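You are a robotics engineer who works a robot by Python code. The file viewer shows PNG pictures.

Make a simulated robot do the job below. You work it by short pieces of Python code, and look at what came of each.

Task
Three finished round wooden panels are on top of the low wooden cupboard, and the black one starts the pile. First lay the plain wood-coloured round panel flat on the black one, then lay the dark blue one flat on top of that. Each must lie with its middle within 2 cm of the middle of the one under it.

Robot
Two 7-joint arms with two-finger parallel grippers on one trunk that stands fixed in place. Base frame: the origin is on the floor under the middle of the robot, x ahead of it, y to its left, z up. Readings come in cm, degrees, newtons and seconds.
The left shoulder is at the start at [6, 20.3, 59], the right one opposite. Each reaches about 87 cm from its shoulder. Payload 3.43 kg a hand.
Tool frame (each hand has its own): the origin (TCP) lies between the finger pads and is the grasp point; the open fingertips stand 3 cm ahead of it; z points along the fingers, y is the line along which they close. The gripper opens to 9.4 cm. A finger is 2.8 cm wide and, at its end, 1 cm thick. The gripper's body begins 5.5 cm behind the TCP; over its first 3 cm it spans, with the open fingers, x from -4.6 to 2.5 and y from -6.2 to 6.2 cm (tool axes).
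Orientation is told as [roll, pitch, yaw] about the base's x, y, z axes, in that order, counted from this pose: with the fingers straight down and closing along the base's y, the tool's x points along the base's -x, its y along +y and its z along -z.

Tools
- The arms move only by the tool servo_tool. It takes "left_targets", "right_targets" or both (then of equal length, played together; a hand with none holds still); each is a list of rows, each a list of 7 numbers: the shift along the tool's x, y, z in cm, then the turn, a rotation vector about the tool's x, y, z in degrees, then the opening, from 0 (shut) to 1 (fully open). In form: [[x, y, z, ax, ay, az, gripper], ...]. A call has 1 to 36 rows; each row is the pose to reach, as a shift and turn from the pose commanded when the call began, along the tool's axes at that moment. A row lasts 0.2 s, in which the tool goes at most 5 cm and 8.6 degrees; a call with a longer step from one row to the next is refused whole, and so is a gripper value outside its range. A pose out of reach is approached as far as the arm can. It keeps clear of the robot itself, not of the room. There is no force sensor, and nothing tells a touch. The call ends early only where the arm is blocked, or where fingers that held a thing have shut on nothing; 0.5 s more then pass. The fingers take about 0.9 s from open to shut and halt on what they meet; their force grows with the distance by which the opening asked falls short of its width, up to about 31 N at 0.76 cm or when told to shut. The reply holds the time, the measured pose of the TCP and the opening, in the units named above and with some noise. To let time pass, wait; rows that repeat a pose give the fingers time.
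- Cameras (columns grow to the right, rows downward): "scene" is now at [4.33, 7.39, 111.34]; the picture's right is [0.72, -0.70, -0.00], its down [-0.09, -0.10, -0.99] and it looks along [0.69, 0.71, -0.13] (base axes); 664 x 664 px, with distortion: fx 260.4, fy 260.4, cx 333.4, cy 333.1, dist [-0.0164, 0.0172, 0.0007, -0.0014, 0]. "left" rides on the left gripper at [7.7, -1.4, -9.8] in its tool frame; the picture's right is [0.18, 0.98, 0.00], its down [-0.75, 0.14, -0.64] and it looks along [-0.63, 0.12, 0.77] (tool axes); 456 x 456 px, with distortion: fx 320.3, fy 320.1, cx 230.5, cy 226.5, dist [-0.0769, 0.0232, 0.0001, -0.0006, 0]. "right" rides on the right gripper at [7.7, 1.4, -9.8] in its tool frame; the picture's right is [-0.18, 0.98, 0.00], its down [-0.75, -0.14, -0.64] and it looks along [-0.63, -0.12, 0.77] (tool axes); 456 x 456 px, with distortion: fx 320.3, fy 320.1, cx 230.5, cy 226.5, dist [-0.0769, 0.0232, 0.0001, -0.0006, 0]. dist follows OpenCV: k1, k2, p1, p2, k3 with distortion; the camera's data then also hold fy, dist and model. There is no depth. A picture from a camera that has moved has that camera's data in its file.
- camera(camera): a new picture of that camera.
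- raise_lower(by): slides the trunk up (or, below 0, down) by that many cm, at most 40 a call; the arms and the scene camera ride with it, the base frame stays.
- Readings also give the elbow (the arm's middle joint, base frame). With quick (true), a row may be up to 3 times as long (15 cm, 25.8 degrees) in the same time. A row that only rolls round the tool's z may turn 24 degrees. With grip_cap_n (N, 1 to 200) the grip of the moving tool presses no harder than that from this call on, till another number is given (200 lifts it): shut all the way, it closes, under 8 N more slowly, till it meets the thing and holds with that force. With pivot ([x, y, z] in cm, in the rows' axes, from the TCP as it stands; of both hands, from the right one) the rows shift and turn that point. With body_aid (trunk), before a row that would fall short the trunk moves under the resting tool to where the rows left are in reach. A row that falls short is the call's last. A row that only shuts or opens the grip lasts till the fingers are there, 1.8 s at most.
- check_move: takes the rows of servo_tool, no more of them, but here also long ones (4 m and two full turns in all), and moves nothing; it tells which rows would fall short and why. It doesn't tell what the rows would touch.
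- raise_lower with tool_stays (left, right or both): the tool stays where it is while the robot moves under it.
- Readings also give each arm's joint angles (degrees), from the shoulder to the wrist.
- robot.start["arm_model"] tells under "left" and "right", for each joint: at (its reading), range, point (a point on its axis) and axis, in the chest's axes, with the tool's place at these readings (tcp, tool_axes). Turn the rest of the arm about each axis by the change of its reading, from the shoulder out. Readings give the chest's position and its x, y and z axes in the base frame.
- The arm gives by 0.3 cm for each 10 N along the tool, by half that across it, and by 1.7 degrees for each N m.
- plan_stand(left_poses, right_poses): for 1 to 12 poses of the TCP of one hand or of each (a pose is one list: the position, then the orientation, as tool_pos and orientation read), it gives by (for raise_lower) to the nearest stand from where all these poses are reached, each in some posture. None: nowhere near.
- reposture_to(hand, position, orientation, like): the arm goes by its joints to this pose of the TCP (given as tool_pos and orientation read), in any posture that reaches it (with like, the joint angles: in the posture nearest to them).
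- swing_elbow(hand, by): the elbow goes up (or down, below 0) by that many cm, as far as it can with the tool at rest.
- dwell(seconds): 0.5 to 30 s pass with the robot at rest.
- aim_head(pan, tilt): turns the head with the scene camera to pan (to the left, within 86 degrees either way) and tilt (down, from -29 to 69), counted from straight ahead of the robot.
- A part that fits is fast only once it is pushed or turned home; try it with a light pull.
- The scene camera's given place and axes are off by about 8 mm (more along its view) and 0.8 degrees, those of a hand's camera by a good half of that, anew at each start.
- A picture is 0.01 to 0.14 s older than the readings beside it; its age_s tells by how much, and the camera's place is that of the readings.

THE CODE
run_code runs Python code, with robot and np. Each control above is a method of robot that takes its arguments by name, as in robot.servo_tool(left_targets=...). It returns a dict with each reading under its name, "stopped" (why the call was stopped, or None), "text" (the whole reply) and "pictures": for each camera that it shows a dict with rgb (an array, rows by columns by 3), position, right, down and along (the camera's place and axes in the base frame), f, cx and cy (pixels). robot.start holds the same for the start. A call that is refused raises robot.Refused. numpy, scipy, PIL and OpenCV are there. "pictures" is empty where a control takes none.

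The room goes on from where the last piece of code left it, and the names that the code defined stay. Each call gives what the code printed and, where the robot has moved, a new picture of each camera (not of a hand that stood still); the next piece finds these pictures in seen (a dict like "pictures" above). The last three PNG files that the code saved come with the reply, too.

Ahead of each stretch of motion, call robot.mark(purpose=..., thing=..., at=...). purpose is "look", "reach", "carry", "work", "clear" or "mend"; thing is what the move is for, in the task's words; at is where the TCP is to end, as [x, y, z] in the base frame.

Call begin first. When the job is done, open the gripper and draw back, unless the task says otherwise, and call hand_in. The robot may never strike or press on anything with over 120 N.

Request:
begin()

```text
The code runs in /workdir/runs/start0.
time: 0.0
left_tool_pos: [15.13, 47.38, 85.62]
left_orientation: [0.0, 0.1, 0.0]
left_gripper_width: 9.4
left_joint angles: [75.6, -26.1, 10.8, 80.5, -3.7, 106.9, -66.8]
left_elbow: [3.82, 20.48, 93.47]
right_tool_pos: [42.45, -20.25, 85.65]
right_orientation: [0.0, 0.1, 0.0]
right_gripper_width: 9.43
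right_joint angles: [1.7, 12.4, 34.2, 64.7, -26.1, 114.0, 23.7]
right_elbow: [16.3, -29.92, 90.34]
trunk travel left (down, up): [-14.5, 10.5]
chest position: [0.09, -0.04, 58.95]
chest axes: [[1.0, 0.0, -0.0013], [0.0, 1.0, -0.0003], [0.0013, 0.0003, 1.0]]
head pan, tilt: [45.7, 7.6]
at 0 s; pictures: scene, right, left
```

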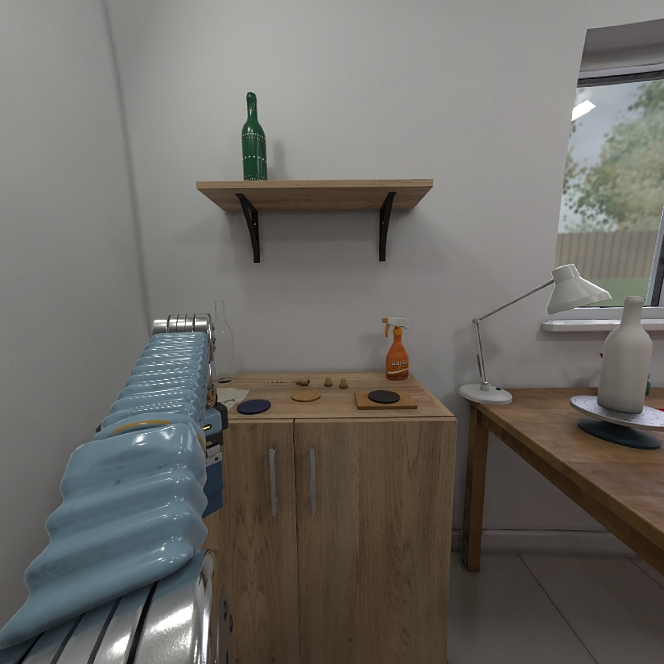

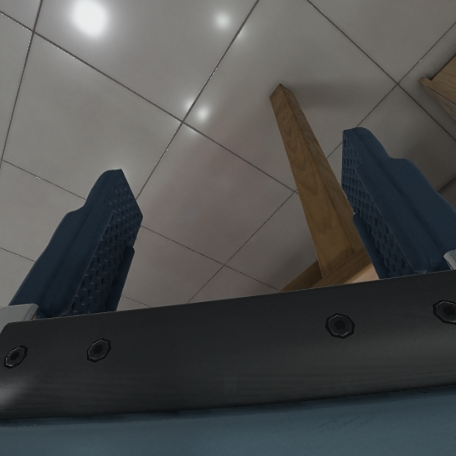

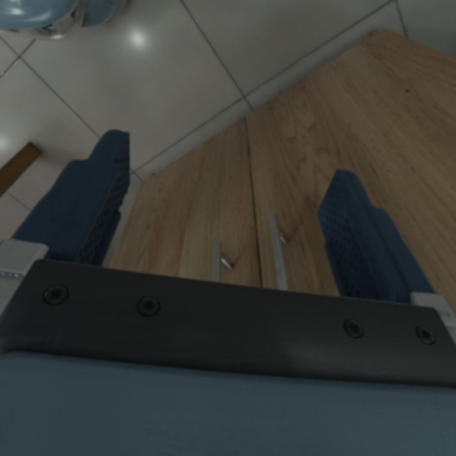

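```python
import numpy as np, cv2, json
from PIL import Image
s=robot.start
for k,v in s.items():
    if k not in ('pictures',): print(k, v)
for c,p in s['pictures'].items():
    print(c,{k:v for k,v in p.items() if k!='rgb'})
im=s['pictures']['scene']['rgb']
Image.fromarray(im[290:450,190:480]).resize((1450,800),Image.LANCZOS).save('a.png')
```

```text
stopped None
text time: 0.0
left_tool_pos: [15.13, 47.38, 85.62]
left_orientation: [0.0, 0.1, 0.0]
left_gripper_width: 9.4
left_joint angles: [75.6, -26.1, 10.8, 80.5, -3.7, 106.9, -66.8]
left_elbow: [3.82, 20.48, 93.47]
right_tool_pos: [42.45, -20.25, 85.65]
right_orientation: [0.0, 0.1, 0.0]
right_gripper_width: 9.43
right_joint angles: [1.7, 12.4, 34.2, 64.7, -26.1, 114.0, 23.7]
right_elbow: [16.3, -29.92, 90.34]
trunk travel left (down, up): [-14.5, 10.5]
chest position: [0.09, -0.04, 58.95]
chest axes: [[1.0, 0.0, -0.0013], [0.0, 1.0, -0.0003], [0.0013, 0.0003, 1.0]]
head pan, tilt: [45.7, 7.6]
time 0.0
left_tool_pos [15.13, 47.38, 85.62]
left_orientation [0.0, 0.1, 0.0]
left_gripper_width 9.4
left_joint angles [75.6, -26.1, 10.8, 80.5, -3.7, 106.9, -66.8]
left_elbow [3.82, 20.48, 93.47]
right_tool_pos [42.45, -20.25, 85.65]
right_orientation [0.0, 0.1, 0.0]
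right_gripper_width 9.43
right_joint angles [1.7, 12.4, 34.2, 64.7, -26.1, 114.0, 23.7]
right_elbow [16.3, -29.92, 90.34]
trunk travel left (down, up) [-14.5, 10.5]
chest position [0.09, -0.04, 58.95]
chest axes [[1.0, 0.0, -0.0013], [0.0, 1.0, -0.0003], [0.0013, 0.0003, 1.0]]
head pan, tilt [45.7, 7.6]
arm_model {'left': {'at': [75.61, -26.11, 10.76, 80.47, -3.73, 106.87, -66.84], 'range': [[-129.0, 129.0], [-84.0, 118.0], [-147.0, 147.0], [2.0, 147.0], [-164.0, 164.0], [-115.0, 115.0], [-172.0, 172.0]], 'point': [[5.94, 14.72, -15.09], [5.92, 20.27, 0.12], [4.78, 19.31, 10.31], [3.59, 20.39, 34.55], [6.76, 28.42, 41.0], [14.86, 47.37, 47.28], [14.87, 47.38, 40.28]], 'axis': [[-0.0012, 0.3426, 0.9395], [-0.9685, 0.2334, -0.0864], [0.1106, 0.0929, -0.9895], [-0.9099, 0.41, -0.0633], [-0.376, -0.8795, -0.2918], [-0.9194, 0.3934, -0.0011], [-0.0016, -0.0012, 1.0]], 'slides': [False, False, False, False, False, False, False], 'tcp': [14.89, 47.39, 26.78], 'tool_axes': [[-1.0, 0.0002, -0.0016], [0.0002, 1.0, 0.0012], [0.0016, 0.0012, -1.0]]}, 'right': {'at': [1.71, 12.41, 34.18, 64.7, -26.09, 113.98, 23.67], 'range': [[-129.0, 129.0], [-84.0, 118.0], [-147.0, 147.0], [2.0, 147.0], [-164.0, 164.0], [-115.0, 115.0], [-172.0, 172.0]], 'point': [[5.94, -14.74, -15.1], [5.92, -20.3, 0.11], [8.12, -23.81, 9.53], [16.27, -29.94, 31.59], [24.17, -28.24, 38.72], [42.19, -20.36, 47.51], [42.2, -20.35, 40.51]], 'axis': [[0.0012, 0.3432, -0.9393], [0.0294, 0.9389, 0.343], [0.2136, -0.3412, 0.9154], [-0.5243, 0.7506, 0.4021], [0.8365, 0.3658, 0.408], [-0.4009, 0.9161, 0.0006], [0.0013, 0.0013, -1.0]], 'slides': [False, False, False, False, False, False, False], 'tcp': [42.21, -20.33, 27.01], 'tool_axes': [[-1.0, 0.0006, -0.0013], [0.0006, 1.0, 0.0013], [0.0013, 0.0013, -1.0]]}}
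scene {'position': array([  4.33,   7.39, 111.34]), 'right': array([ 7.157e-01, -6.984e-01, -7.000e-04]), 'down': array([-0.0941, -0.0954, -0.991 ]), 'along': array([ 0.692 ,  0.7094, -0.134 ]), 'f': 260.4, 'cx': 333.4, 'cy': 333.1, 'fy': 260.4, 'dist': array([-0.0164,  0.0172,  0.0007, -0.0014,  0.    ]), 'model': 'radial', 'age_s': 0.023}
right {'position': array([ 34.65, -18.84,  95.49]), 'right': array([ 0.1846,  0.9828, -0.0021]), 'down': array([ 0.755 , -0.1404,  0.6405]), 'along': array([ 0.6292, -0.1198, -0.768 ]), 'f': 320.3, 'cx': 230.5, 'cy': 226.5, 'fy': 320.1, 'dist': array([-0.0769,  0.0232,  0.0001, -0.0006,  0.    ]), 'model': 'radial', 'age_s': 0.028}
left {'position': array([ 7.41, 46.1 , 95.23]), 'right': array([-1.849e-01,  9.827e-01,  1.000e-04]), 'down': array([0.7545, 0.1419, 0.6407]), 'along': array([ 0.6296,  0.1185, -0.7678]), 'f': 320.3, 'cx': 230.5, 'cy': 226.5, 'fy': 320.1, 'dist': array([-0.0769,  0.0232,  0.0001, -0.0006,  0.    ]), 'model': 'radial', 'age_s': 0.041}
at 0 s; pictures: a.png
```

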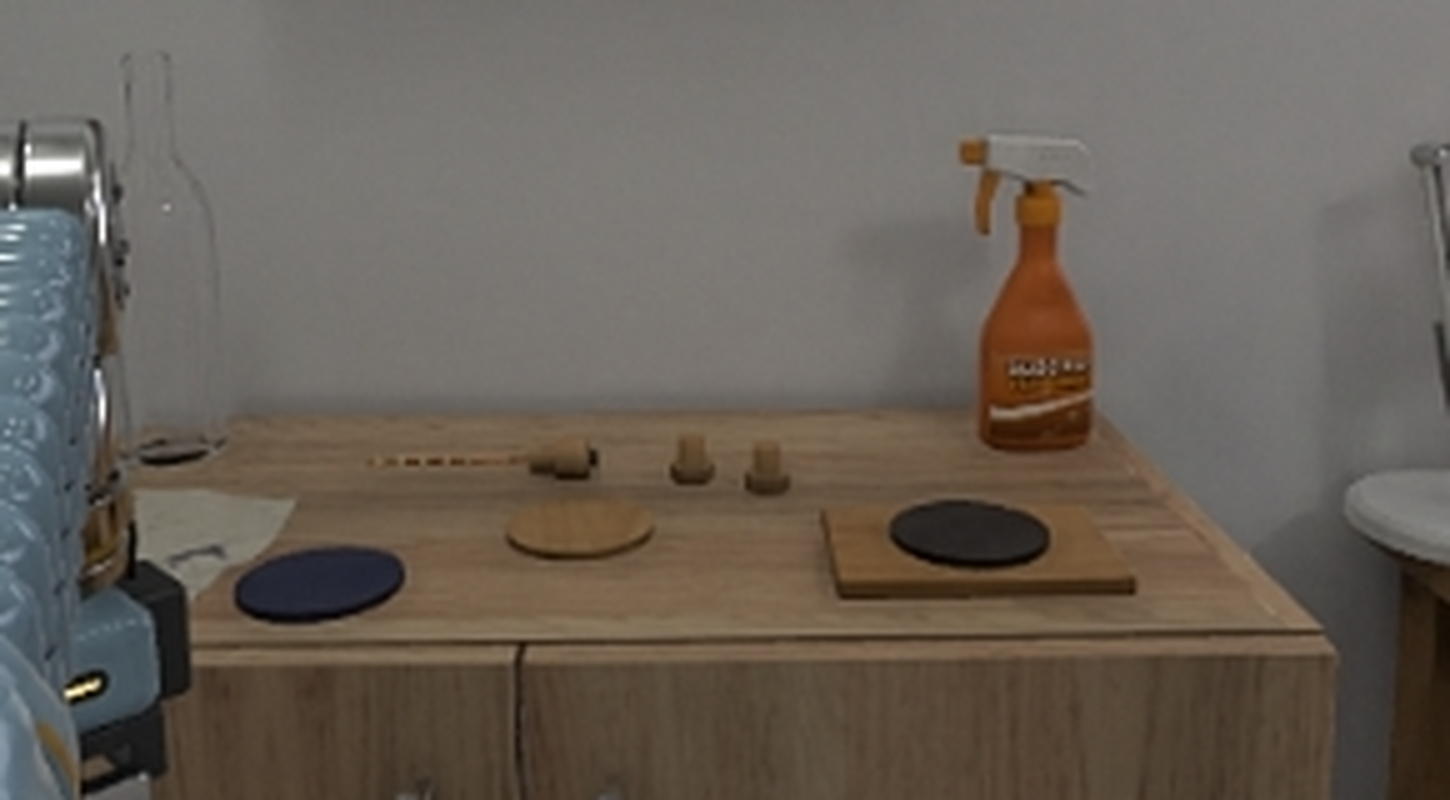

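```python
from scipy.spatial.transform import Rotation as Rot
def K(p): return np.array([[p['f'],0,p['cx']],[0,p['fy'],p['cy']],[0,0,1.]])
def Rc(p): return np.array([p['right'],p['down'],p['along']]).T
def ray(p,uv):
    uv=np.array(uv,float).reshape(-1,1,2)
    n=cv2.undistortPoints(uv,K(p),np.array(p['dist'],float)).reshape(-1,2)
    d=np.c_[n,np.ones(len(n))]@Rc(p).T
    d/=np.linalg.norm(d,axis=1)[:,None]
    return d
def onz(p,uv,z):
    d=ray(p,uv); o=np.array(p['position'])
    return o+d*((z-o[2])/d[:,2])[:,None]
def proj(p,X):
    X=np.array(X,float).reshape(-1,3)
    c=(X-np.array(p['position']))@Rc(p)
    uv,_=cv2.projectPoints(c,np.zeros(3),np.zeros(3),K(p),np.array(p['dist'],float))
    return uv.reshape(-1,2)
def tri(obs):
    A=np.zeros((3,3));b=np.zeros(3)
    for p,uv in obs:
        d=ray(p,uv)[0];M=np.eye(3)-np.outer(d,d);A+=M;b+=M@np.array(p['position'])
    X=np.linalg.solve(A,b)
    return X,[np.round(proj(p,X)[0]-np.array(uv),1) for p,uv in obs]
def crop(p,x0,y0,x1,y1,k,name,gain=1.0):
    im=np.clip(p['rgb'][y0:y1,x0:x1].astype(float)*gain,0,255).astype(np.uint8)
    Image.fromarray(im).resize(((x1-x0)*k,(y1-y0)*k),Image.BICUBIC).save(name)
S0=s['pictures']['scene'];L0=s['pictures']['left'];R0=s['pictures']['right']
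print(onz(L0,[(143,181),(249,113),(380,28)],0))
crop(L0,180,180,330,310,7,'a.png',1.8)
crop(S0,240,410,350,540,7,'b.png',1.5)
```

```text
[[70.83350264 27.03615963  0.        ]
 [40.69855087 58.04481344  0.        ]
 [11.55857125 86.81994441  0.        ]]
at 0 s; pictures: a.png, b.png
```

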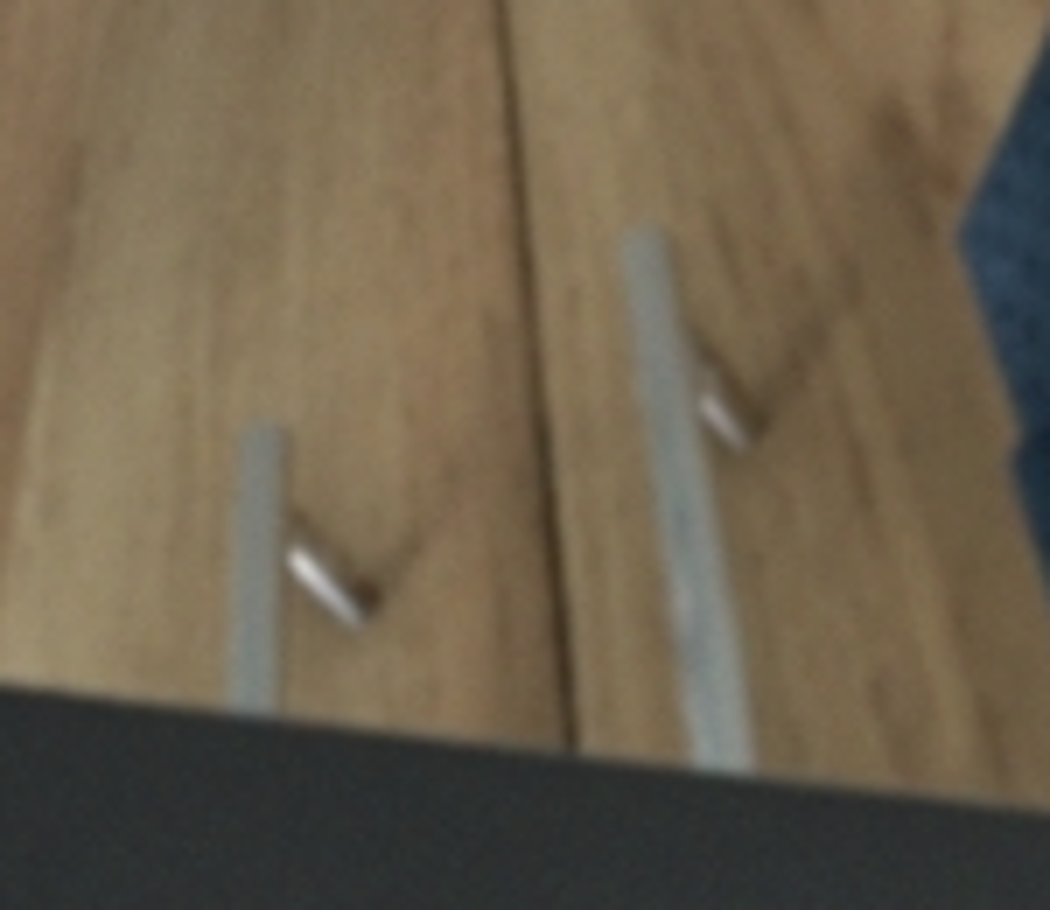

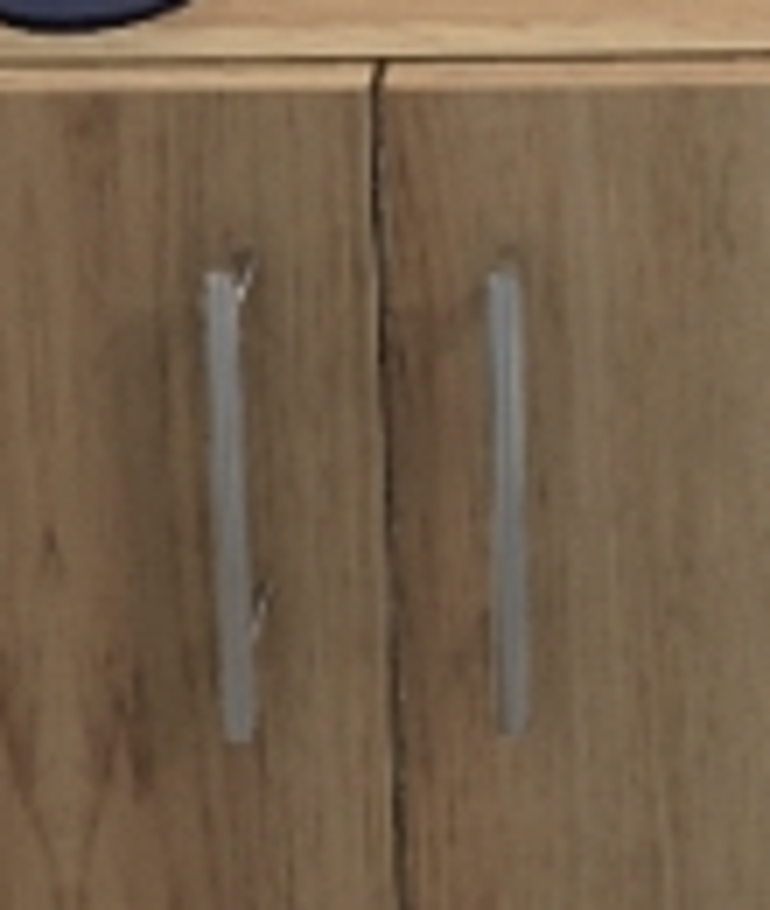

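```python
def c2(x0,y0,k,u,v): return (x0+(u+.5)/k-.5,y0+(v+.5)/k-.5)
print(tri([(L0,c2(180,180,7,265,425)),(S0,c2(240,410,7,513,735))]))
print(tri([(L0,c2(180,180,7,642,230)),(S0,c2(240,410,7,239,742))]))
print(tri([(L0,c2(180,180,7,750,435)),(S0,c2(240,410,7,265,592))]))
for z in (76,78,80,82):
    print(z)
    print(np.round(onz(S0,[c2(240,410,7,376,90),c2(190,290,5,1336,655),c2(190,290,5,1323,632),c2(190,290,5,1098,410),c2(190,290,5,240,418)],z),1))
    for nm,pts in dict(blue=[(235,595),(405,573),(320,547),(315,622)],plain=[(507,533),(654,524),(580,500),(580,558)],black=[(890,530),(1050,537),(965,500),(975,566)]).items():
        P=onz(S0,[c2(190,290,5,*q) for q in pts],z+(2 if nm=='black' else 0.4))
        print(nm,np.round(P.mean(0),1),np.linalg.norm(P[0]-P[1]),np.linalg.norm(P[2]-P[3]))
```

```text
(array([39.13900377, 50.1321188 , 60.50267817]), [array([0.1, 1.6]), array([-0.4,  1.1])])
(array([32.55145297, 56.51429463, 60.47136254]), [array([0. , 0.8]), array([-0.3,  0.5])])
(array([35.39130073, 59.27343465, 62.77536357]), [array([0.1, 0.6]), array([-0.2,  0.4])])
76
[[ 45.3  65.8  76. ]
 [ 79.8  33.4  76. ]
 [ 82.4  35.1  76. ]
 [115.9  69.2  76. ]
 [ 55.4 124.8  76. ]]
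blue [42.2 83.4 76.4] 10.597877784688727 12.31199471776249
plain [60.3 79.2 76.4] 10.604500728576355 11.42329541229603
black [76.3 56.6 78. ] 10.794431762759517 12.242099261467432
78
[[ 43.   62.5  78. ]
 [ 75.6  31.9  78. ]
 [ 77.9  33.5  78. ]
 [109.6  65.7  78. ]
 [ 52.5 118.2  78. ]]
blue [40.  79.1 78.4] 9.991244826206254 11.607244018405739
plain [57.1 75.1 78.4] 9.997488666265175 10.76941473614858
black [72.  53.6 80. ] 10.146895364273643 11.507720181595344
80
[[ 40.7  59.2  80. ]
 [ 71.3  30.4  80. ]
 [ 73.5  31.9  80. ]
 [103.3  62.2  80. ]
 [ 49.6 111.5  80. ]]
blue [37.8 74.7 80.4] 9.384611867723777 10.902493319048995
plain [53.9 71.  80.4] 9.390476603953982 10.115534060001135
black [67.7 50.7 82. ] 9.499358965787774 10.773341101723286
82
[[ 38.3  55.9  82. ]
 [ 67.   29.   82. ]
 [ 69.1  30.4  82. ]
 [ 97.   58.7  82. ]
 [ 46.8 104.9  82. ]]
blue [35.7 70.4 82.4] 8.777978909241318 10.197742619692242
plain [50.7 66.9 82.4] 8.783464541642804 9.461653383853674
black [63.4 47.7 84. ] 8.851822567301898 10.03896202185122
at 0 s; pictures: none, as the robot has not moved
```

```python
RZ=np.diag([-1.,1,-1])
def Rt(o): return Rot.from_euler('xyz',o,degrees=True).as_matrix()@RZ
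def ori(R): return Rot.from_matrix(R@RZ).as_euler('xyz',degrees=True)
crop(R0,0,110,456,340,3,'a.png',2.2)
crop(L0,0,110,456,340,3,'b.png',2.6)
for pit in (0,-15,-20,-25,-30,-35):
    for nm,c,yaw in (('plain',[50.7,66.9,82.5],46),('blue',[35.7,70.4,82.5],58),('black',[63.4,47.7,85],28)):
        o=[0,pit,yaw];p=np.array(c)-3*Rt(o)[:,2]
        r=robot.plan_stand(left_poses=[list(p)+o,list(p+[0,0,4])+o])
        print(pit,nm,r['text'] if r else r)
```

```text
0 plain by: None
0 blue by: None
0 black by: None
-15 plain by: None
-15 blue by: None
-15 black by: None
-20 plain by: None
-20 blue by: None
-20 black by: None
-25 plain by: None
-25 blue by: 10.0
-25 black by: None
-30 plain by: None
-30 blue by: 10.0
-30 black by: None
-35 plain by: 10.0
-35 blue by: 10.0
-35 black by: None
at 0 s; pictures: scene, a.png, b.png
```

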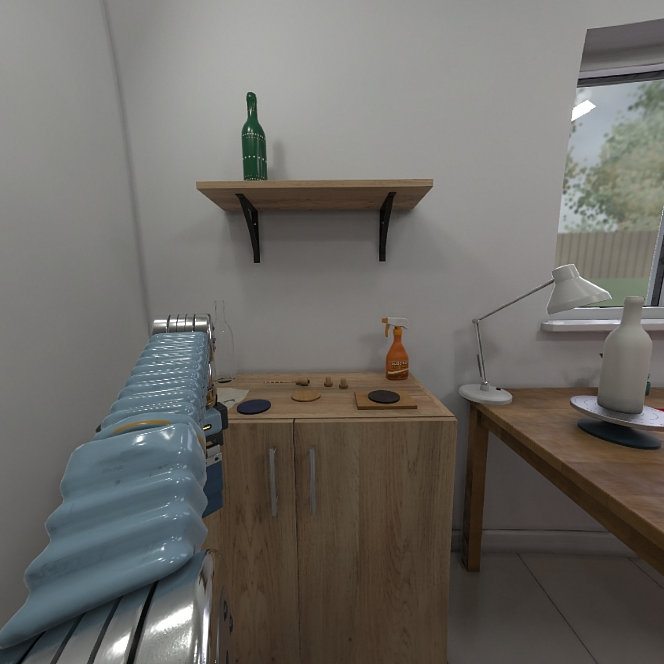

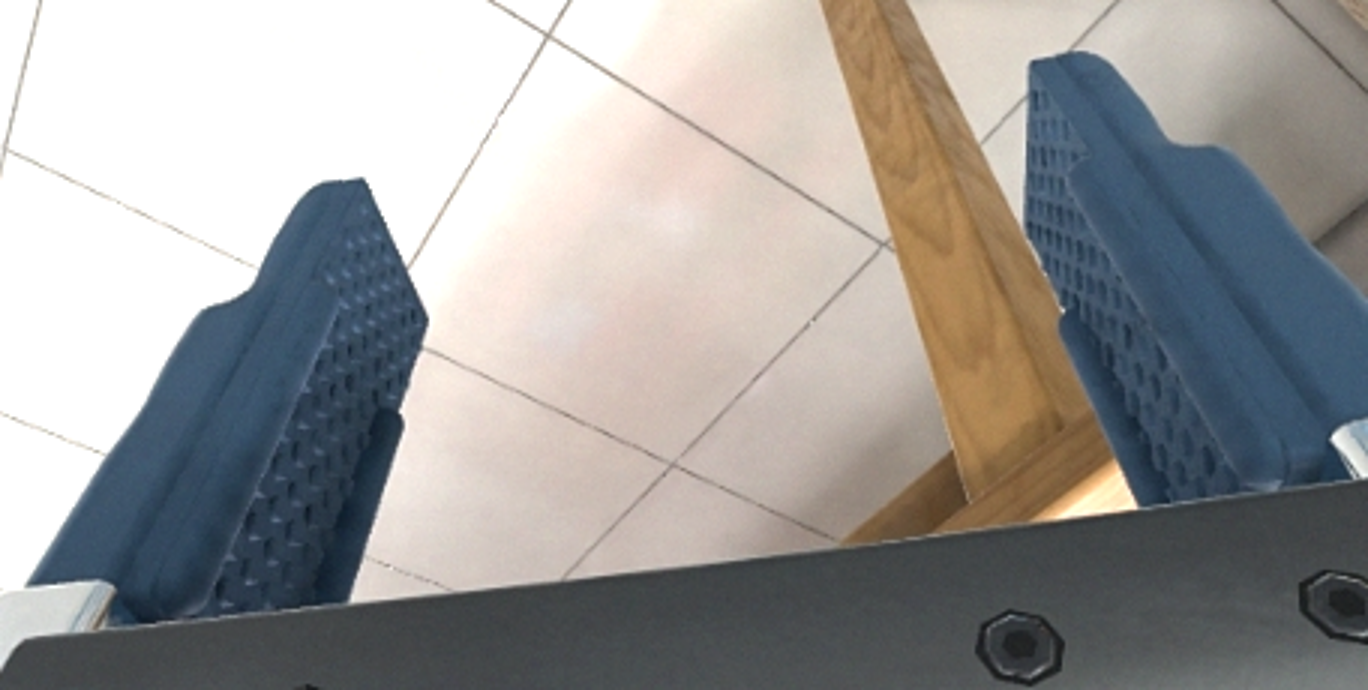

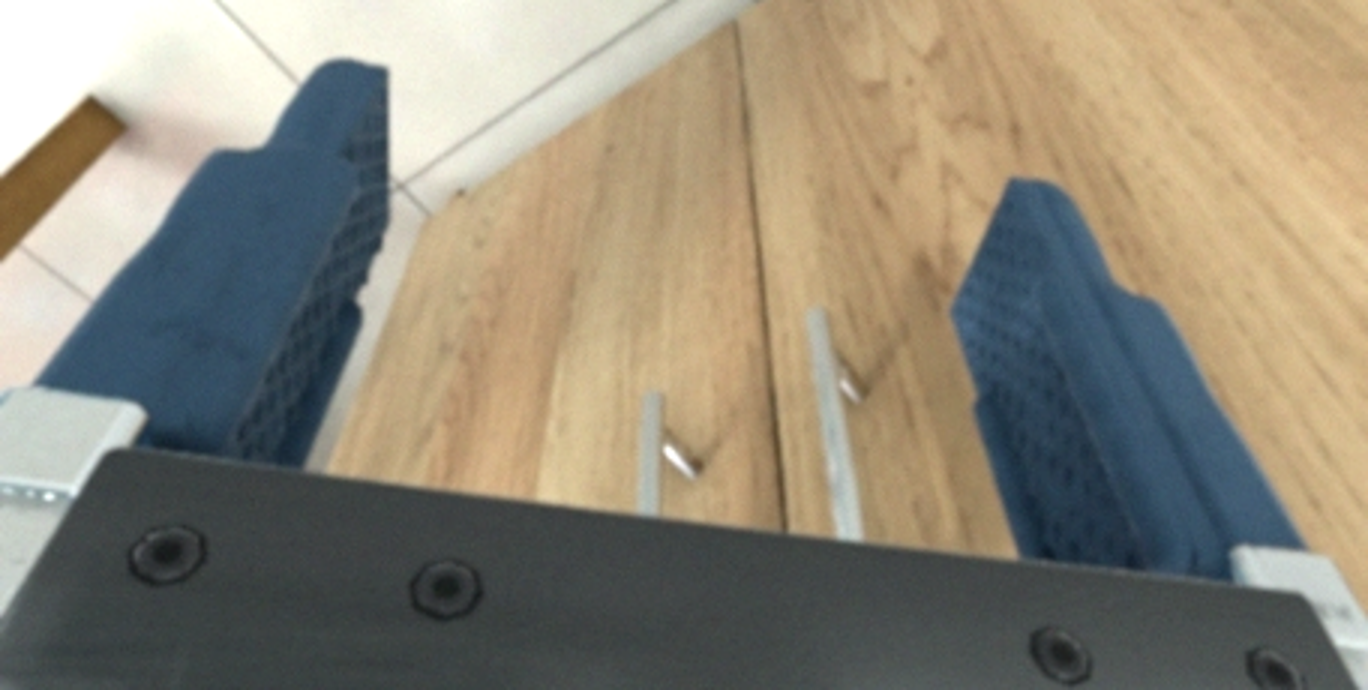

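```python
def to_tool(p,pos,o):
    R=Rt(o);q=dict(p)
    q['position']=R.T@(np.array(p['position'])-np.array(pos))
    for k in ('right','down','along'): q[k]=R.T@np.array(p[k])
    return q
Lt=to_tool(L0,s['left_tool_pos'],s['left_orientation']);Rtt=to_tool(R0,s['right_tool_pos'],s['right_orientation'])
print({k:v for k,v in Lt.items() if k!='rgb'})
def ony(p,uv,y):
    d=ray(p,uv);o=np.array(p['position']);return o+d*((y-o[1])/d[:,1])[:,None]
print(ony(Lt,[c2(0,110,3,388,68),c2(0,110,3,388,222)],-4.7))
print(ony(Lt,[c2(0,110,3,1011,178),c2(0,110,3,950,313)],4.7))
print(ony(Rtt,[c2(0,110,3,362,178),c2(0,110,3,428,320)],-4.7))
print(ony(Rtt,[c2(0,110,3,1030,60),c2(0,110,3,1024,218)],4.7))
AM=s['arm_model']
def fk(q,side='left'):
    m=AM[side];T=np.eye(4);pts=[]
    for i in range(7):
        a=np.array(m['axis'][i]);a/=np.linalg.norm(a);p=np.array(m['point'][i])
        pts.append(T[:3,:3]@p+T[:3,3])
        R=Rot.from_rotvec(a*np.radians(q[i]-m['at'][i])).as_matrix()
        Ti=np.eye(4);Ti[:3,:3]=R;Ti[:3,3]=p-R@p
        T=T@Ti
    return T[:3,:3]@np.array(m['tcp'])+T[:3,3],T[:3,:3]@np.array(m['tool_axes']).T,np.array(pts)
for e in (2,5,10,15,20,30,40):
    q=list(AM['left']['at']);q[3]=e
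    p,R,pts=fk(q);print(e,np.linalg.norm(pts[5]-pts[1]))
sh=np.array([6,20.25,69.1])
for pit in (-25,-30,-35,-40,-45,-50):
    for nm,c,yaw in (('plain',[50.7,66.9,82.5],46),('blue',[35.7,70.4,82.5],58),('black',[63.4,47.7,85],28)):
        o=[0,pit,yaw];p=np.array(c)-3*Rt(o)[:,2]
        w=p-20.5*Rt(o)[:,2]
        print(pit,nm,round(np.linalg.norm(w-sh),1),round(np.linalg.norm(w+[0,0,4]-sh),1))
```

```text
{'position': array([ 7.73676085, -1.28      , -9.59651143]), 'right': array([1.84899893e-01, 9.82700000e-01, 2.22711367e-04]), 'down': array([-0.75338062,  0.1419    , -0.64201587]), 'along': array([-0.6309391 ,  0.1185    ,  0.76669997]), 'f': 320.3, 'cx': 230.5, 'cy': 226.5, 'fy': 320.1, 'dist': array([-0.0769,  0.0232,  0.0001, -0.0006,  0.    ]), 'model': 'radial', 'age_s': 0.041}
[[ 1.08518298 -4.7         4.09046958]
 [-1.63581984 -4.7         3.99699339]]
[[ 1.61681113  4.7         2.91599449]
 [-0.99065861  4.7         2.93685318]]
[[ 1.79864792 -4.7         2.54669928]
 [-0.94442902 -4.7         2.58803931]]
[[ 2.24825099  4.7         1.7398945 ]
 [-0.1795943   4.7         1.79455902]]
2 66.11362431395649
5 66.25190278474884
10 66.38159073503415
15 66.38511440809386
20 66.26246706503137
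30 65.63983845866842
40 64.51846637971221
-25 plain 64.8 67.0
-25 blue 59.5 61.9
-25 black 65.3 67.7
-30 plain 62.7 65.0
-30 blue 57.5 59.9
-30 black 63.3 65.7
-35 plain 60.7 62.9
-35 blue 55.4 57.9
-35 black 61.3 63.6
-40 plain 58.6 60.9
-40 blue 53.4 55.8
-40 black 59.2 61.6
-45 plain 56.6 58.8
-45 blue 51.4 53.8
-45 black 57.2 59.5
-50 plain 54.6 56.8
-50 blue 49.4 51.8
-50 black 55.2 57.5
at 0 s; pictures: none, as the robot has not moved
```

```python
robot.mark(purpose="reach",thing="plain wood-coloured round panel",at=[15.1,47.4,95.6])
r=robot.raise_lower(by=10)
print(r['text'])
```

```text
time: 1.8
left_tool_pos: [15.14, 47.52, 95.47]
left_orientation: [0.0, 0.1, 0.0]
left_gripper_width: 9.4
left_joint angles: [75.9, -26.1, 10.8, 80.5, -3.7, 106.9, -67.0]
left_elbow: [3.8, 20.45, 103.24]
right_tool_pos: [42.34, -20.19, 95.61]
right_orientation: [0.0, 0.1, 0.0]
right_gripper_width: 9.43
right_joint angles: [1.6, 12.3, 34.0, 64.9, -26.0, 113.9, 23.6]
right_elbow: [16.09, -30.15, 100.49]
trunk travel left (down, up): [-24.5, 0.5]
chest position: [0.08, 0.09, 68.87]
chest axes: [[1.0, 0.0, -0.0013], [0.0, 1.0, -0.0003], [0.0013, 0.0003, 1.0]]
head pan, tilt: [45.7, 7.6]
at 2 s; pictures: scene, right, left
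```

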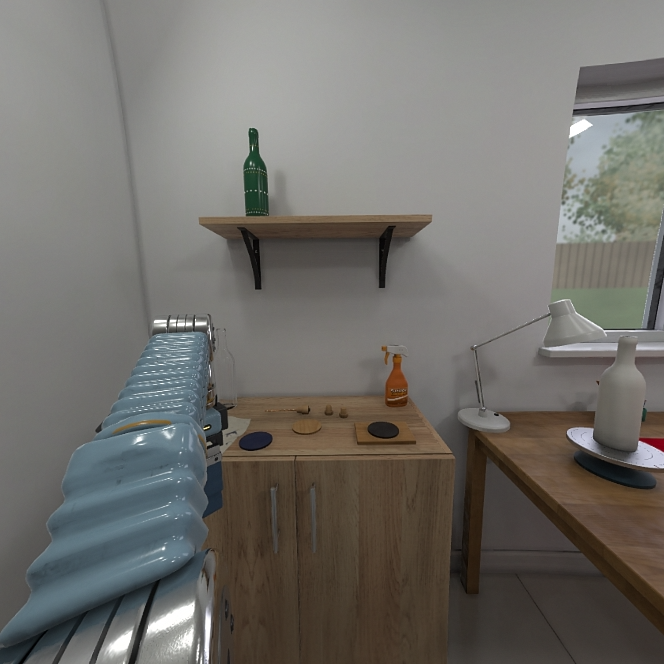

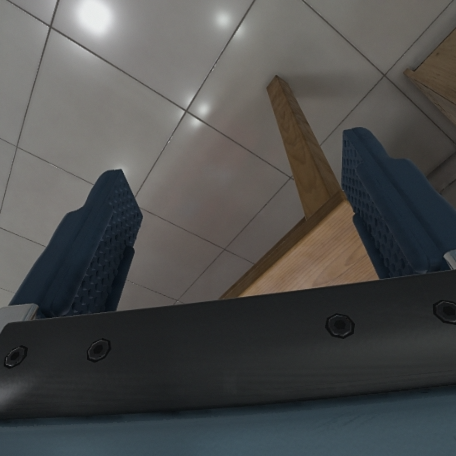

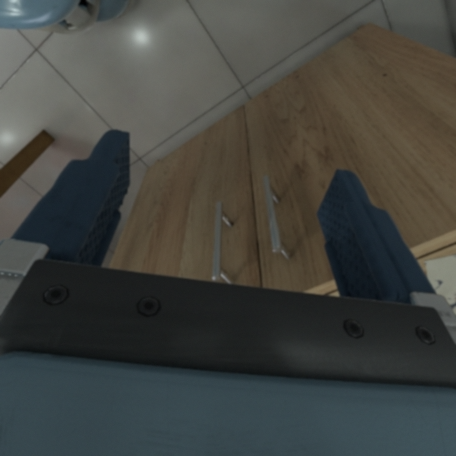

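```python
def avgpic(c,n=8):
    ps=[];rs=[]
    for i in range(n):
        r=robot.camera(camera=c);ps.append(r['pictures'][c]);rs.append(r)
    p=dict(ps[0])
    p['rgb']=np.mean([q['rgb'] for q in ps],0)
    for k in ('position','right','down','along'): p[k]=np.mean([q[k] for q in ps],0)
    p['sd']=np.std([q['position'] for q in ps],0)
    return p,rs
S1,rs=avgpic('scene');print(rs[0]['text'],rs[0].keys(),S1['position'],S1['sd'])
L1,rs=avgpic('left');print(L1['position'],L1['sd'])
crop(S1,215,385,345,470,10,'a.png',1.4)
crop(S1,335,385,465,470,10,'b.png',1.4)
```

```text
taken dict_keys(['stopped', 'text', 'taken', 'pictures']) [  4.34   7.39 121.33] [0.00000000e+00 0.00000000e+00 1.42108547e-14]
[  7.47  45.94 105.18] [0.00000000e+00 0.00000000e+00 2.84217094e-14]
at 2 s; pictures: a.png, b.png
```

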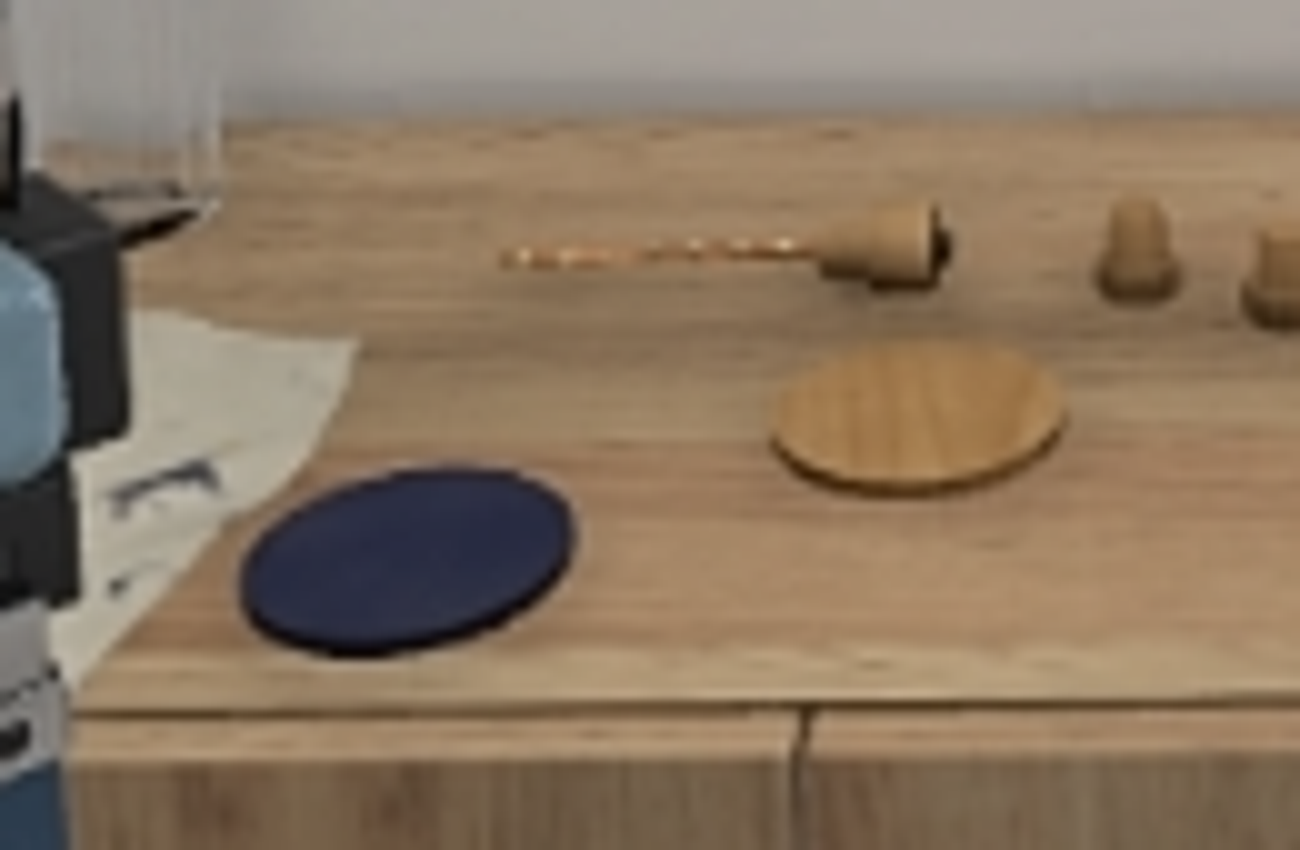

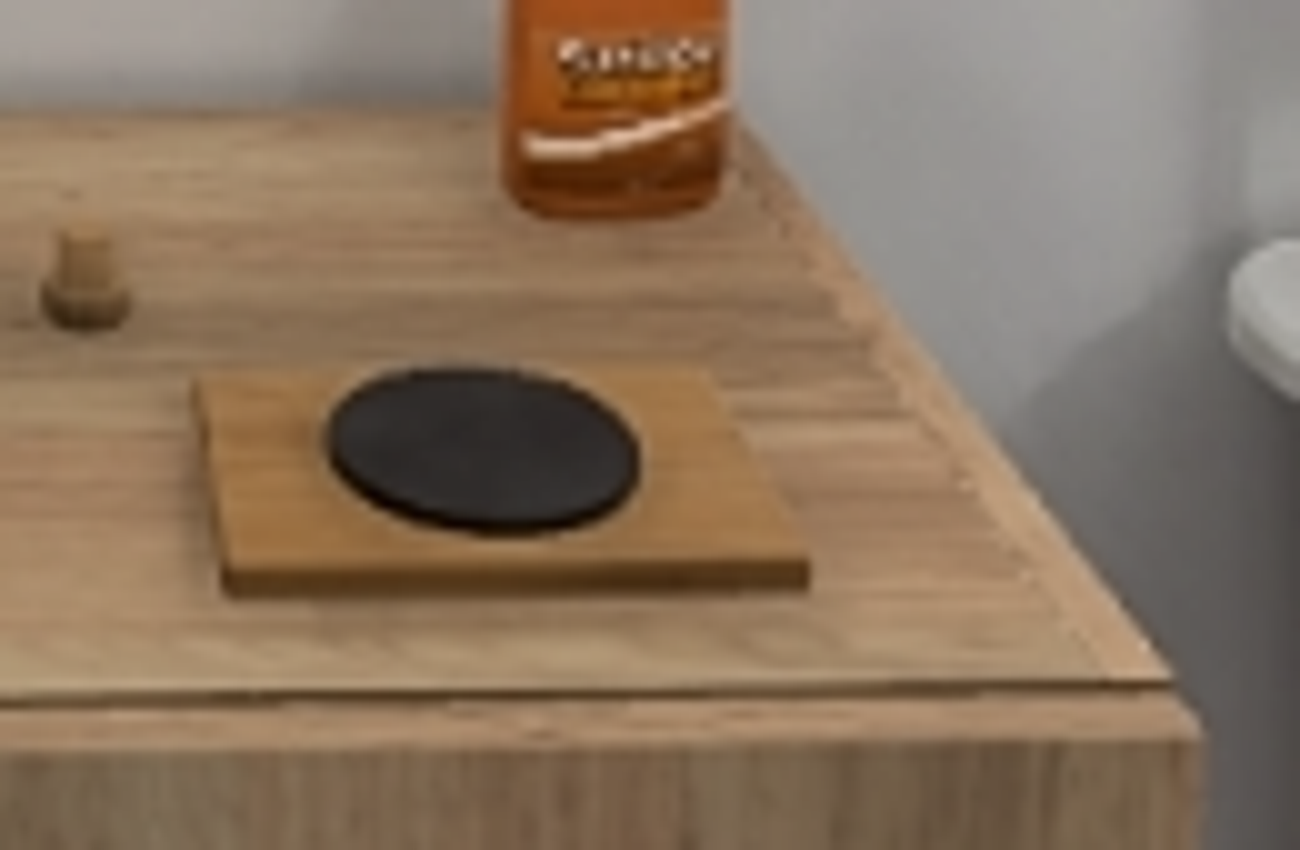

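```python
from scipy.optimize import least_squares
from scipy.ndimage import map_coordinates, gaussian_filter
def circ(c,r,z,n=72):
    a=np.linspace(0,2*np.pi,n,endpoint=False)
    return np.c_[c[0]+r*np.cos(a),c[1]+r*np.sin(a),np.full(n,z)]
def sil(p,x,y,z,r,t,n=72):
    # silhouette: far half of top rim, near half of bottom rim
    P=circ((x,y),r,z,n);N=(P[:,:2]-[x,y])/r
    near=np.einsum('ij,ij->i',np.array(p['position'])[:2]-P[:,:2],N)>0
    Q=P.copy();Q[~near,2]+=t
    uv=proj(p,Q);T=proj(p,Q+0.01*np.c_[-N[:,1],N[:,0],0*N[:,0]])-uv
    nn=np.c_[T[:,1],-T[:,0]];nn/=np.linalg.norm(nn,axis=1)[:,None]
    nn*=np.sign(np.einsum('ij,ij->i',nn,uv-uv.mean(0)))[:,None]
    return uv,nn,near
def edges(p,uv,nn,w=2.5,sig=0.6):
    im=np.stack([gaussian_filter(p['rgb'][...,k].astype(float),sig) for k in range(3)],-1)
    ts=np.arange(-w,w+.01,0.1);out=[];st=[]
    for u,n in zip(uv,nn):
        pts=u+ts[:,None]*n
        x0,y0=np.maximum(np.floor(pts.min(0)).astype(int)-4,0);x1,y1=np.ceil(pts.max(0)).astype(int)+5
        sub=im[y0:y1,x0:x1]
        if sub.size==0: out.append(u);st.append(0);continue
        v=np.stack([map_coordinates(sub[...,k],[pts[:,1]-y0,pts[:,0]-x0],order=3,mode='nearest') for k in range(3)],-1)
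        g=np.linalg.norm(np.gradient(v,axis=0),axis=1)*10;i=g.argmax()
        out.append(pts[i]);st.append(g[i] if 0<i<len(ts)-1 else 0)
    return np.array(out),np.array(st)
def fit(ps,x0,free,w=2.5,masks=None,it=4,minst=4):
    x=np.array(x0,float)
    for _ in range(it):
        E=[]
        for j,p in enumerate(ps):
            uv,nn,_n=sil(p,*x);e,st=edges(p,uv,nn,w);ok=st>minst
            if masks and masks[j] is not None: ok&=masks[j](e)
            E.append((e,nn,ok))
        def res(v):
            y=x.copy();y[free]=v
            return np.concatenate([np.einsum('ij,ij->i',sil(p,*y)[0]-e,nn)[ok] for p,(e,nn,ok) in zip(ps,E)])
        so=least_squares(res,x[free],loss='soft_l1',f_scale=0.3,diff_step=1e-5);x[free]=so.x
    return x,np.median(np.abs(so.fun)),len(so.fun),E
for nm,a,b in (('blue',c2(190,290,5,320,584),c2(215,385,10,408,562)),('plain',c2(190,290,5,580,529),c2(215,385,10,918,418)),('black',c2(190,290,5,970,533),c2(335,385,10,484,452))):
    X,e=tri([(S0,a),(S1,b)]);print(nm,X,e)
    x,m,n,_=fit([S0,S1],[X[0],X[1],X[2]-.3,4.3,.6],[0,1,2,3,4],w=1.8);print(np.round(x,2),m,n)
print(tri([(S0,c2(240,410,7,376,90)),(S1,c2(215,385,10,800,756))]))
print(tri([(S0,c2(190,290,5,1135,593)),(S1,c2(335,385,10,810,590))]))
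```

```text
blue [35.85595588 70.67876187 82.18681811] [array([ 0.1, -0. ]), array([-0.1,  0. ])]
[36.07 71.01 81.83  4.42  0.57] 0.10267948547397054 143
plain [51.25436424 67.53125659 82.0052841 ] [array([ 0.1, -0. ]), array([-0.2,  0. ])]
[52.33 68.84 81.42  4.5   0.21] 0.3175525848274922 137
black [63.15819231 47.50130511 84.0605881 ] [array([0.1, 0. ]), array([-0.2, -0. ])]
[63.97 48.13 83.39  4.43  0.58] 0.10240446003269049 144
(array([39.2841199 , 57.18175714, 81.21894907]), [array([ 0.2, -0. ]), array([-0.2,  0. ])])
(array([65.76573747, 38.75072887, 82.45540746]), [array([0.3, 0. ]), array([-0.3, -0.1])])
at 2 s; pictures: none, as the robot has not moved
```

```python
from scipy.spatial.transform import Slerp
cmdp=np.array([15.15,47.42,95.55]);cmdR=Rt([0,0.1,0])
CORN=np.array([1.35,0,3.0])
def pose_at(c,pit,yaw,roll=0):
    R=Rt([roll,pit,yaw]);return np.array(c,float)-R@CORN,R
def row(p,R,g):
    return [float(v) for v in list(cmdR.T@(p-cmdp))+list(Rot.from_matrix(cmdR.T@R).as_rotvec(degrees=True))+[g]]
for pit in (-28,-32,-35,-38):
    W=[pose_at([47.3,63.5,89],pit,46),pose_at([51.5,67.8,84],pit,46),pose_at([51.5,67.8,81.8],pit,46),pose_at([51.5,67.8,86],pit,46),pose_at([57,57,88],pit,36),pose_at([63.7,47.9,87.5],pit,26),pose_at([63.7,47.9,84.3],pit,26),pose_at([58,46,89],pit,26),pose_at([34,67,86],pit,58),pose_at([36,71,81.8],pit,58)]
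    print(pit,robot.check_move(left_targets=[row(p,R,1) for p,R in W])['text'])
crop(L1,90,115,160,215,10,'a.png',2.6)
crop(L1,300,155,370,255,10,'b.png',2.6)
```

```text
-28 left hand would fall short: row 4, 5, 6 (row 4: the arm is stretched; short by 2.4 cm and 0.0 degrees; another posture of the arm reaches the last pose; with body_aid the robot looks for a place from which the rows are in reach)
-32 every row is in reach
-35 every row is in reach
-38 every row is in reach
at 2 s; pictures: scene, a.png, b.png
```

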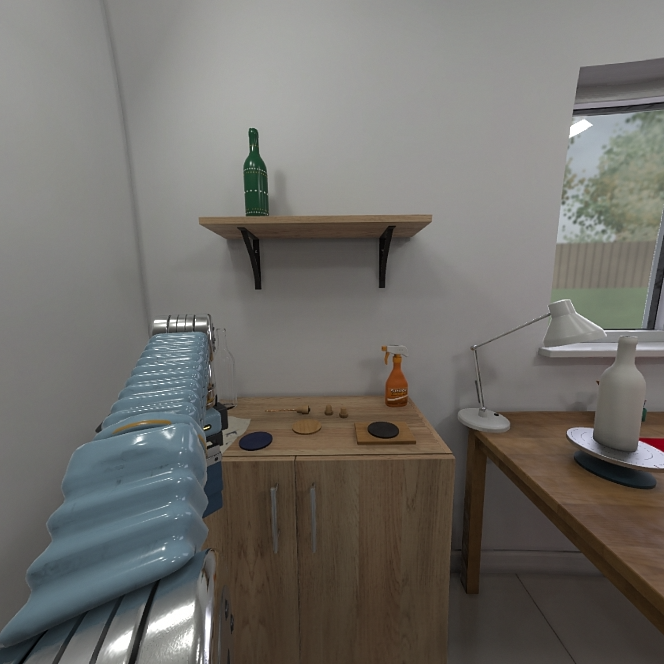

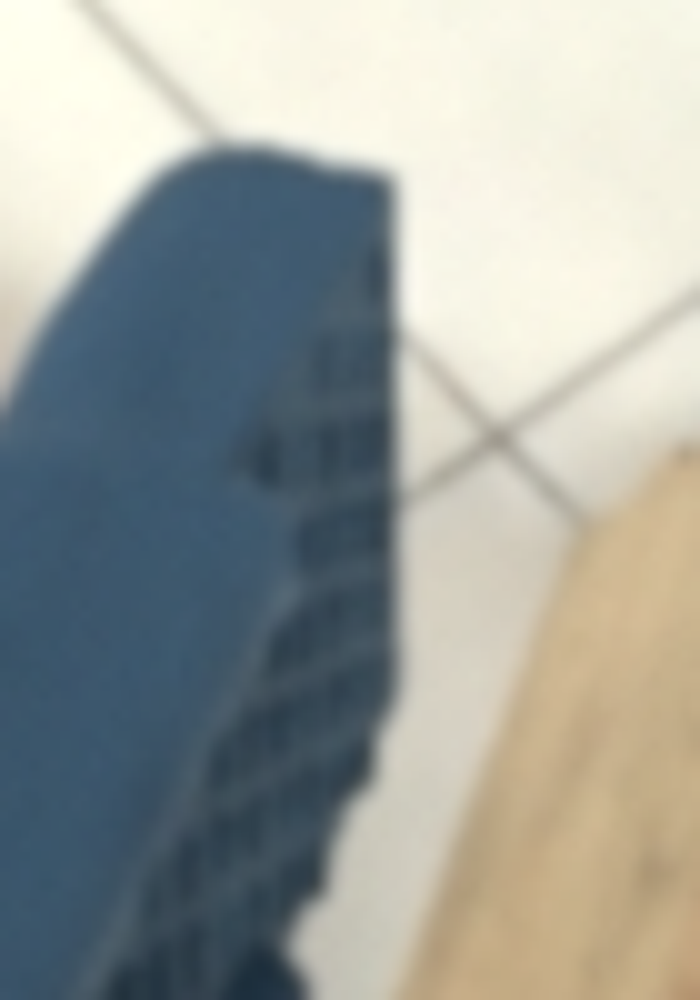

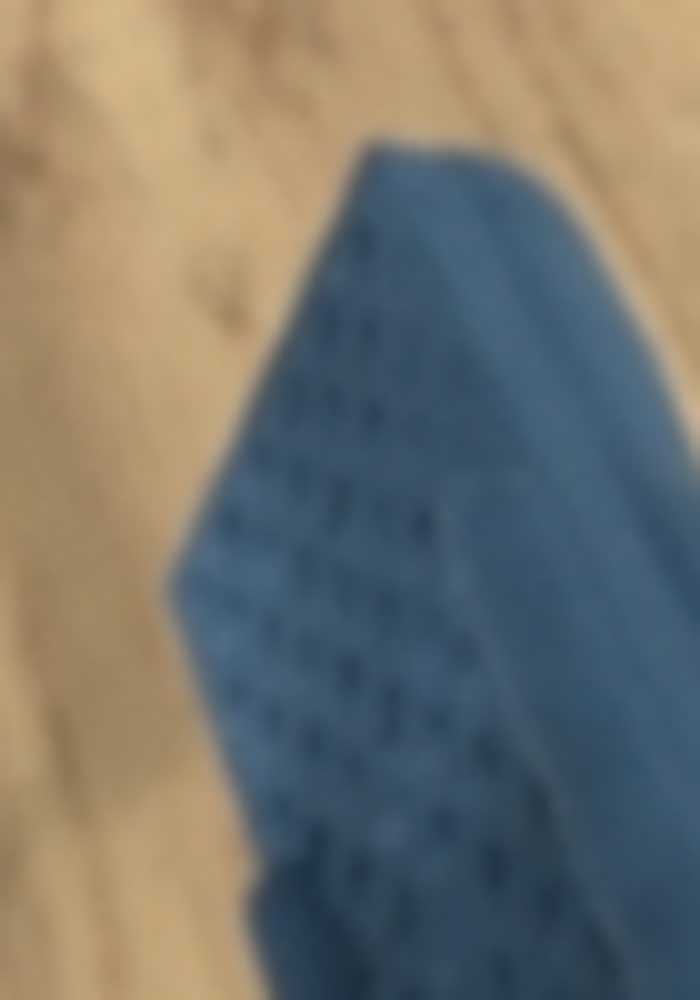

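```python
tipuv=np.array([c2(90,115,10,396,173),c2(90,115,10,397,700),c2(300,155,10,369,138),c2(300,155,10,164,592)])
camR0=Rc(Lt);camt0=np.array([7.7,-1.4,-9.8])
def mkcam(p,t,R):
    q=dict(p);q['position']=np.array(t);q['right'],q['down'],q['along']=R.T;return q
def tips(w,h=4.7,z=3.0): return np.array([[w,-h,z],[-w,-h,z],[w,h,z],[-w,h,z]])
def res(v):
    c=mkcam(Lt,camt0+v[:3],Rot.from_rotvec(v[3:6],degrees=True).as_matrix()@camR0)
    return np.r_[(proj(c,tips(v[6]))-tipuv).ravel()/0.5,v[:3]/0.4,v[3:6]/0.3]
so=least_squares(res,[0,0,0,0,0,0,1.35]);print(np.round(so.x,3),np.round(so.fun,2))
camt=camt0+so.x[:3];camR=Rot.from_rotvec(so.x[3:6],degrees=True).as_matrix()@camR0

from scipy.interpolate import BSpline
def plan(W,g,vmax=3.5,wmax=7.0,nmin=3):
    """flowing path from the commanded pose along the control poses W (the last is reached exactly)"""
    C=np.array([[0]*6]+[row(p,R,0)[:6] for p,R in W]);k=min(2,len(C)-1)
    kn=np.r_[[0]*k,np.linspace(0,1,len(C)-k+1),[1]*k]
    D=BSpline(kn,C,k)(np.linspace(0,1,400));d=np.diff(D,axis=0)
    cost=np.r_[0,np.cumsum(np.maximum(np.linalg.norm(d[:,:3],axis=1)/vmax,np.linalg.norm(d[:,3:],axis=1)/wmax)+1e-9)]
    n=max(nmin,int(np.ceil(cost[-1]*1.5)));u=np.arange(1,n+1)/n;u=3*u**2-2*u**3
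    return [[float(np.interp(x*cost[-1],cost,D[:,j])) for j in range(6)]+[g] for x in u]
def play(rows,**kw):
    global cmdp,cmdR,last
    r=robot.servo_tool(left_targets=rows,**kw);last=r
    e=np.array(rows[-1]);cmdp=cmdp+cmdR@e[:3];cmdR=cmdR@Rot.from_rotvec(e[3:6],degrees=True).as_matrix()
    print(r['text']);print('stopped',r['stopped'],'cmd',np.round(cmdp,2),np.round(ori(cmdR),2))
    return r
PIT=-35
p,R=pose_at([46.6,62.7,89],PIT,46)
rows=plan([(p,R)],1.0);print(len(rows),robot.check_move(left_targets=rows)['text'])
robot.mark(purpose="reach",thing="plain wood-coloured round panel",at=[float(v) for v in p])
r=play(rows)
```

```text
[-0.058 -0.068 -0.152  0.051 -0.015 -0.139  1.353] [-0.26  0.11  0.23  0.03 -0.05 -0.15  0.1   0.01 -0.15 -0.17 -0.38  0.17
 -0.05 -0.46]
15 every row is in reach
time: 6.0
left_tool_pos: [45.99, 62.36, 92.46]
left_orientation: [-0.1, -35.0, 46.1]
left_gripper_width: 9.4
left_joint angles: [64.9, 11.4, 48.1, 57.7, -39.4, 72.5, 18.3]
left_elbow: [12.51, 38.28, 97.74]
right_tool_pos: [42.35, -20.14, 95.66]
right_orientation: [0.0, 0.1, 0.0]
right_gripper_width: 9.43
right_joint angles: [1.6, 12.2, 34.0, 64.9, -25.9, 113.9, 23.6]
right_elbow: [16.09, -30.15, 100.49]
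left joints allow a turn about the tool's z of: [200.0, -150.0]
trunk travel left (down, up): [-24.5, 0.5]
chest position: [0.12, 0.13, 68.88]
chest axes: [[1.0, 0.0, -0.0019], [0.0, 1.0, -0.0008], [0.0019, 0.0008, 1.0]]
head pan, tilt: [45.7, 7.6]
stopped None cmd [46.17 62.26 92.23] [ -0. -35.  46.]
at 6 s; pictures: scene, left
```

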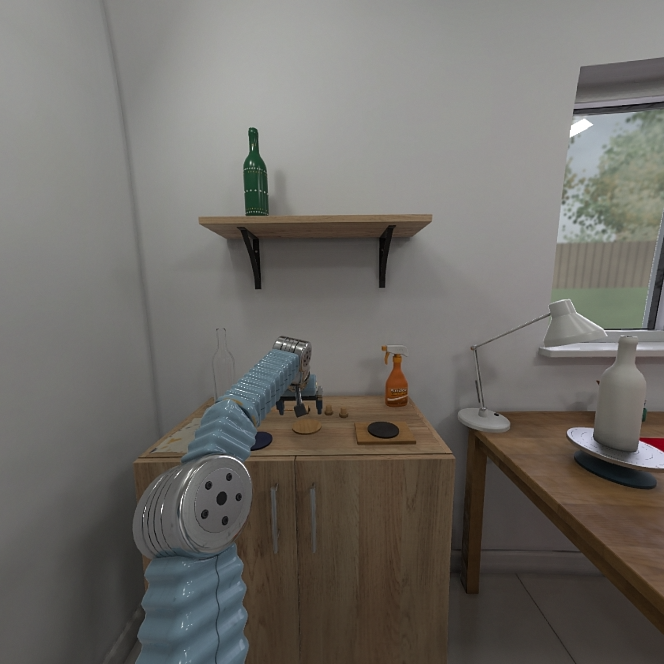

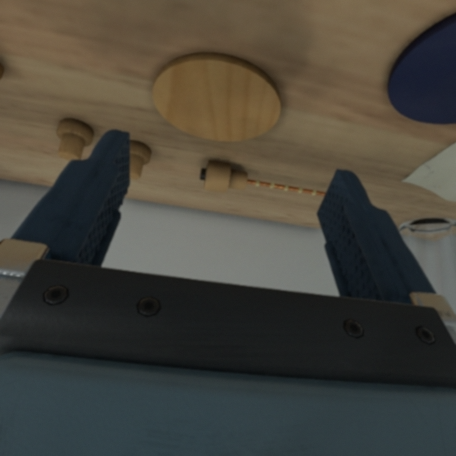

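```python
def fkbase(r):
    p,R,pts=fk(r['left_joint angles']);C=np.array(r['chest axes']).T
    return np.array(r['chest position'])+C@p,C@R
def handcam(img,p,R): return mkcam(img,p+R@camt,R@camR)
L2raw,_=avgpic('left');S2,_=avgpic('scene');r2=r
Rm=Rc(L2raw)@camR0.T
print('from cam',L2raw['position']-Rm@camt0,ori(Rm),'seen',seen['left']['position']-Rm@camt0,'fk',fkbase(r)[0],ori(fkbase(r)[1]))
print('L1',L1['position']-Rc(L1)@camR0.T@camt0,'L0',L0['position']-Rc(L0)@camR0.T@camt0)
p2=(cmdp+np.array(r['left_tool_pos'])+L2raw['position']-Rm@camt0)/3;R2=Rt(r['left_orientation'])
L2=handcam(L2raw,p2,R2)
def overlay(p,xs,box,k,name,gain=1.8,E=None):
    x0,y0,x1,y1=box
    im=np.clip(p['rgb'][y0:y1,x0:x1].astype(float)*gain,0,255).astype(np.uint8)
    im=np.array(Image.fromarray(im).resize(((x1-x0)*k,(y1-y0)*k),Image.BICUBIC))
    f=lambda u:(int(round((u[0]-x0+.5)*k-.5)),int(round((u[1]-y0+.5)*k-.5)))
    for x in xs:
        for u in sil(p,*x)[0]: cv2.circle(im,f(u),2,(255,0,0),-1)
        for u in proj(p,circ(x[:2],x[3],x[2]+x[4])): cv2.circle(im,f(u),1,(0,255,0),-1)
    Image.fromarray(im).save(name)
print(tri([(L2,(217,97)),(S1,c2(215,385,10,918,418)),(S0,c2(190,290,5,580,529))]))
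c=onz(L2,[(217,103)],82)[0]
for rr in (4.3,4.4,4.5):
    x,m,n,E=fit([L2],[c[0],c[1],81.7,rr,.6],[0,1,2,4],w=7,minst=2)
    x,m,n,E=fit([L2],x,[0,1,2,4],w=2.5,minst=2);print(np.round(x,2),m,n)
overlay(L2,[x],(140,40,300,155),8,'a.png')
crop(S2,255,330,355,445,9,'b.png',1.5)
```

```text
from cam [46.19513225 62.11868255 92.37879852] [ 3.22815485e-02 -3.48063966e+01  4.60086999e+01] seen [46.19513225 62.11868255 92.37879852] fk [45.89853441 62.38542789 92.60074116] [ -0.11434232 -34.98631138  46.15885474]
L1 [15.12874837 47.33588479 95.34805618] L0 [15.09189246 47.49930938 85.41635371]
(array([49.89861442, 65.34313212, 83.20363248]), [array([ 9. , -0.4]), array([0.8, 0.3]), array([ 1.1, -0.7])])
[51.54 66.36 82.21  4.3   0.57] 0.10241516184031554 67
[51.84 66.68 81.89  4.4   0.58] 0.10398119958063642 67
[52.13 67.   81.56  4.5   0.6 ] 0.10735195797018336 67
at 6 s; pictures: a.png, b.png
```

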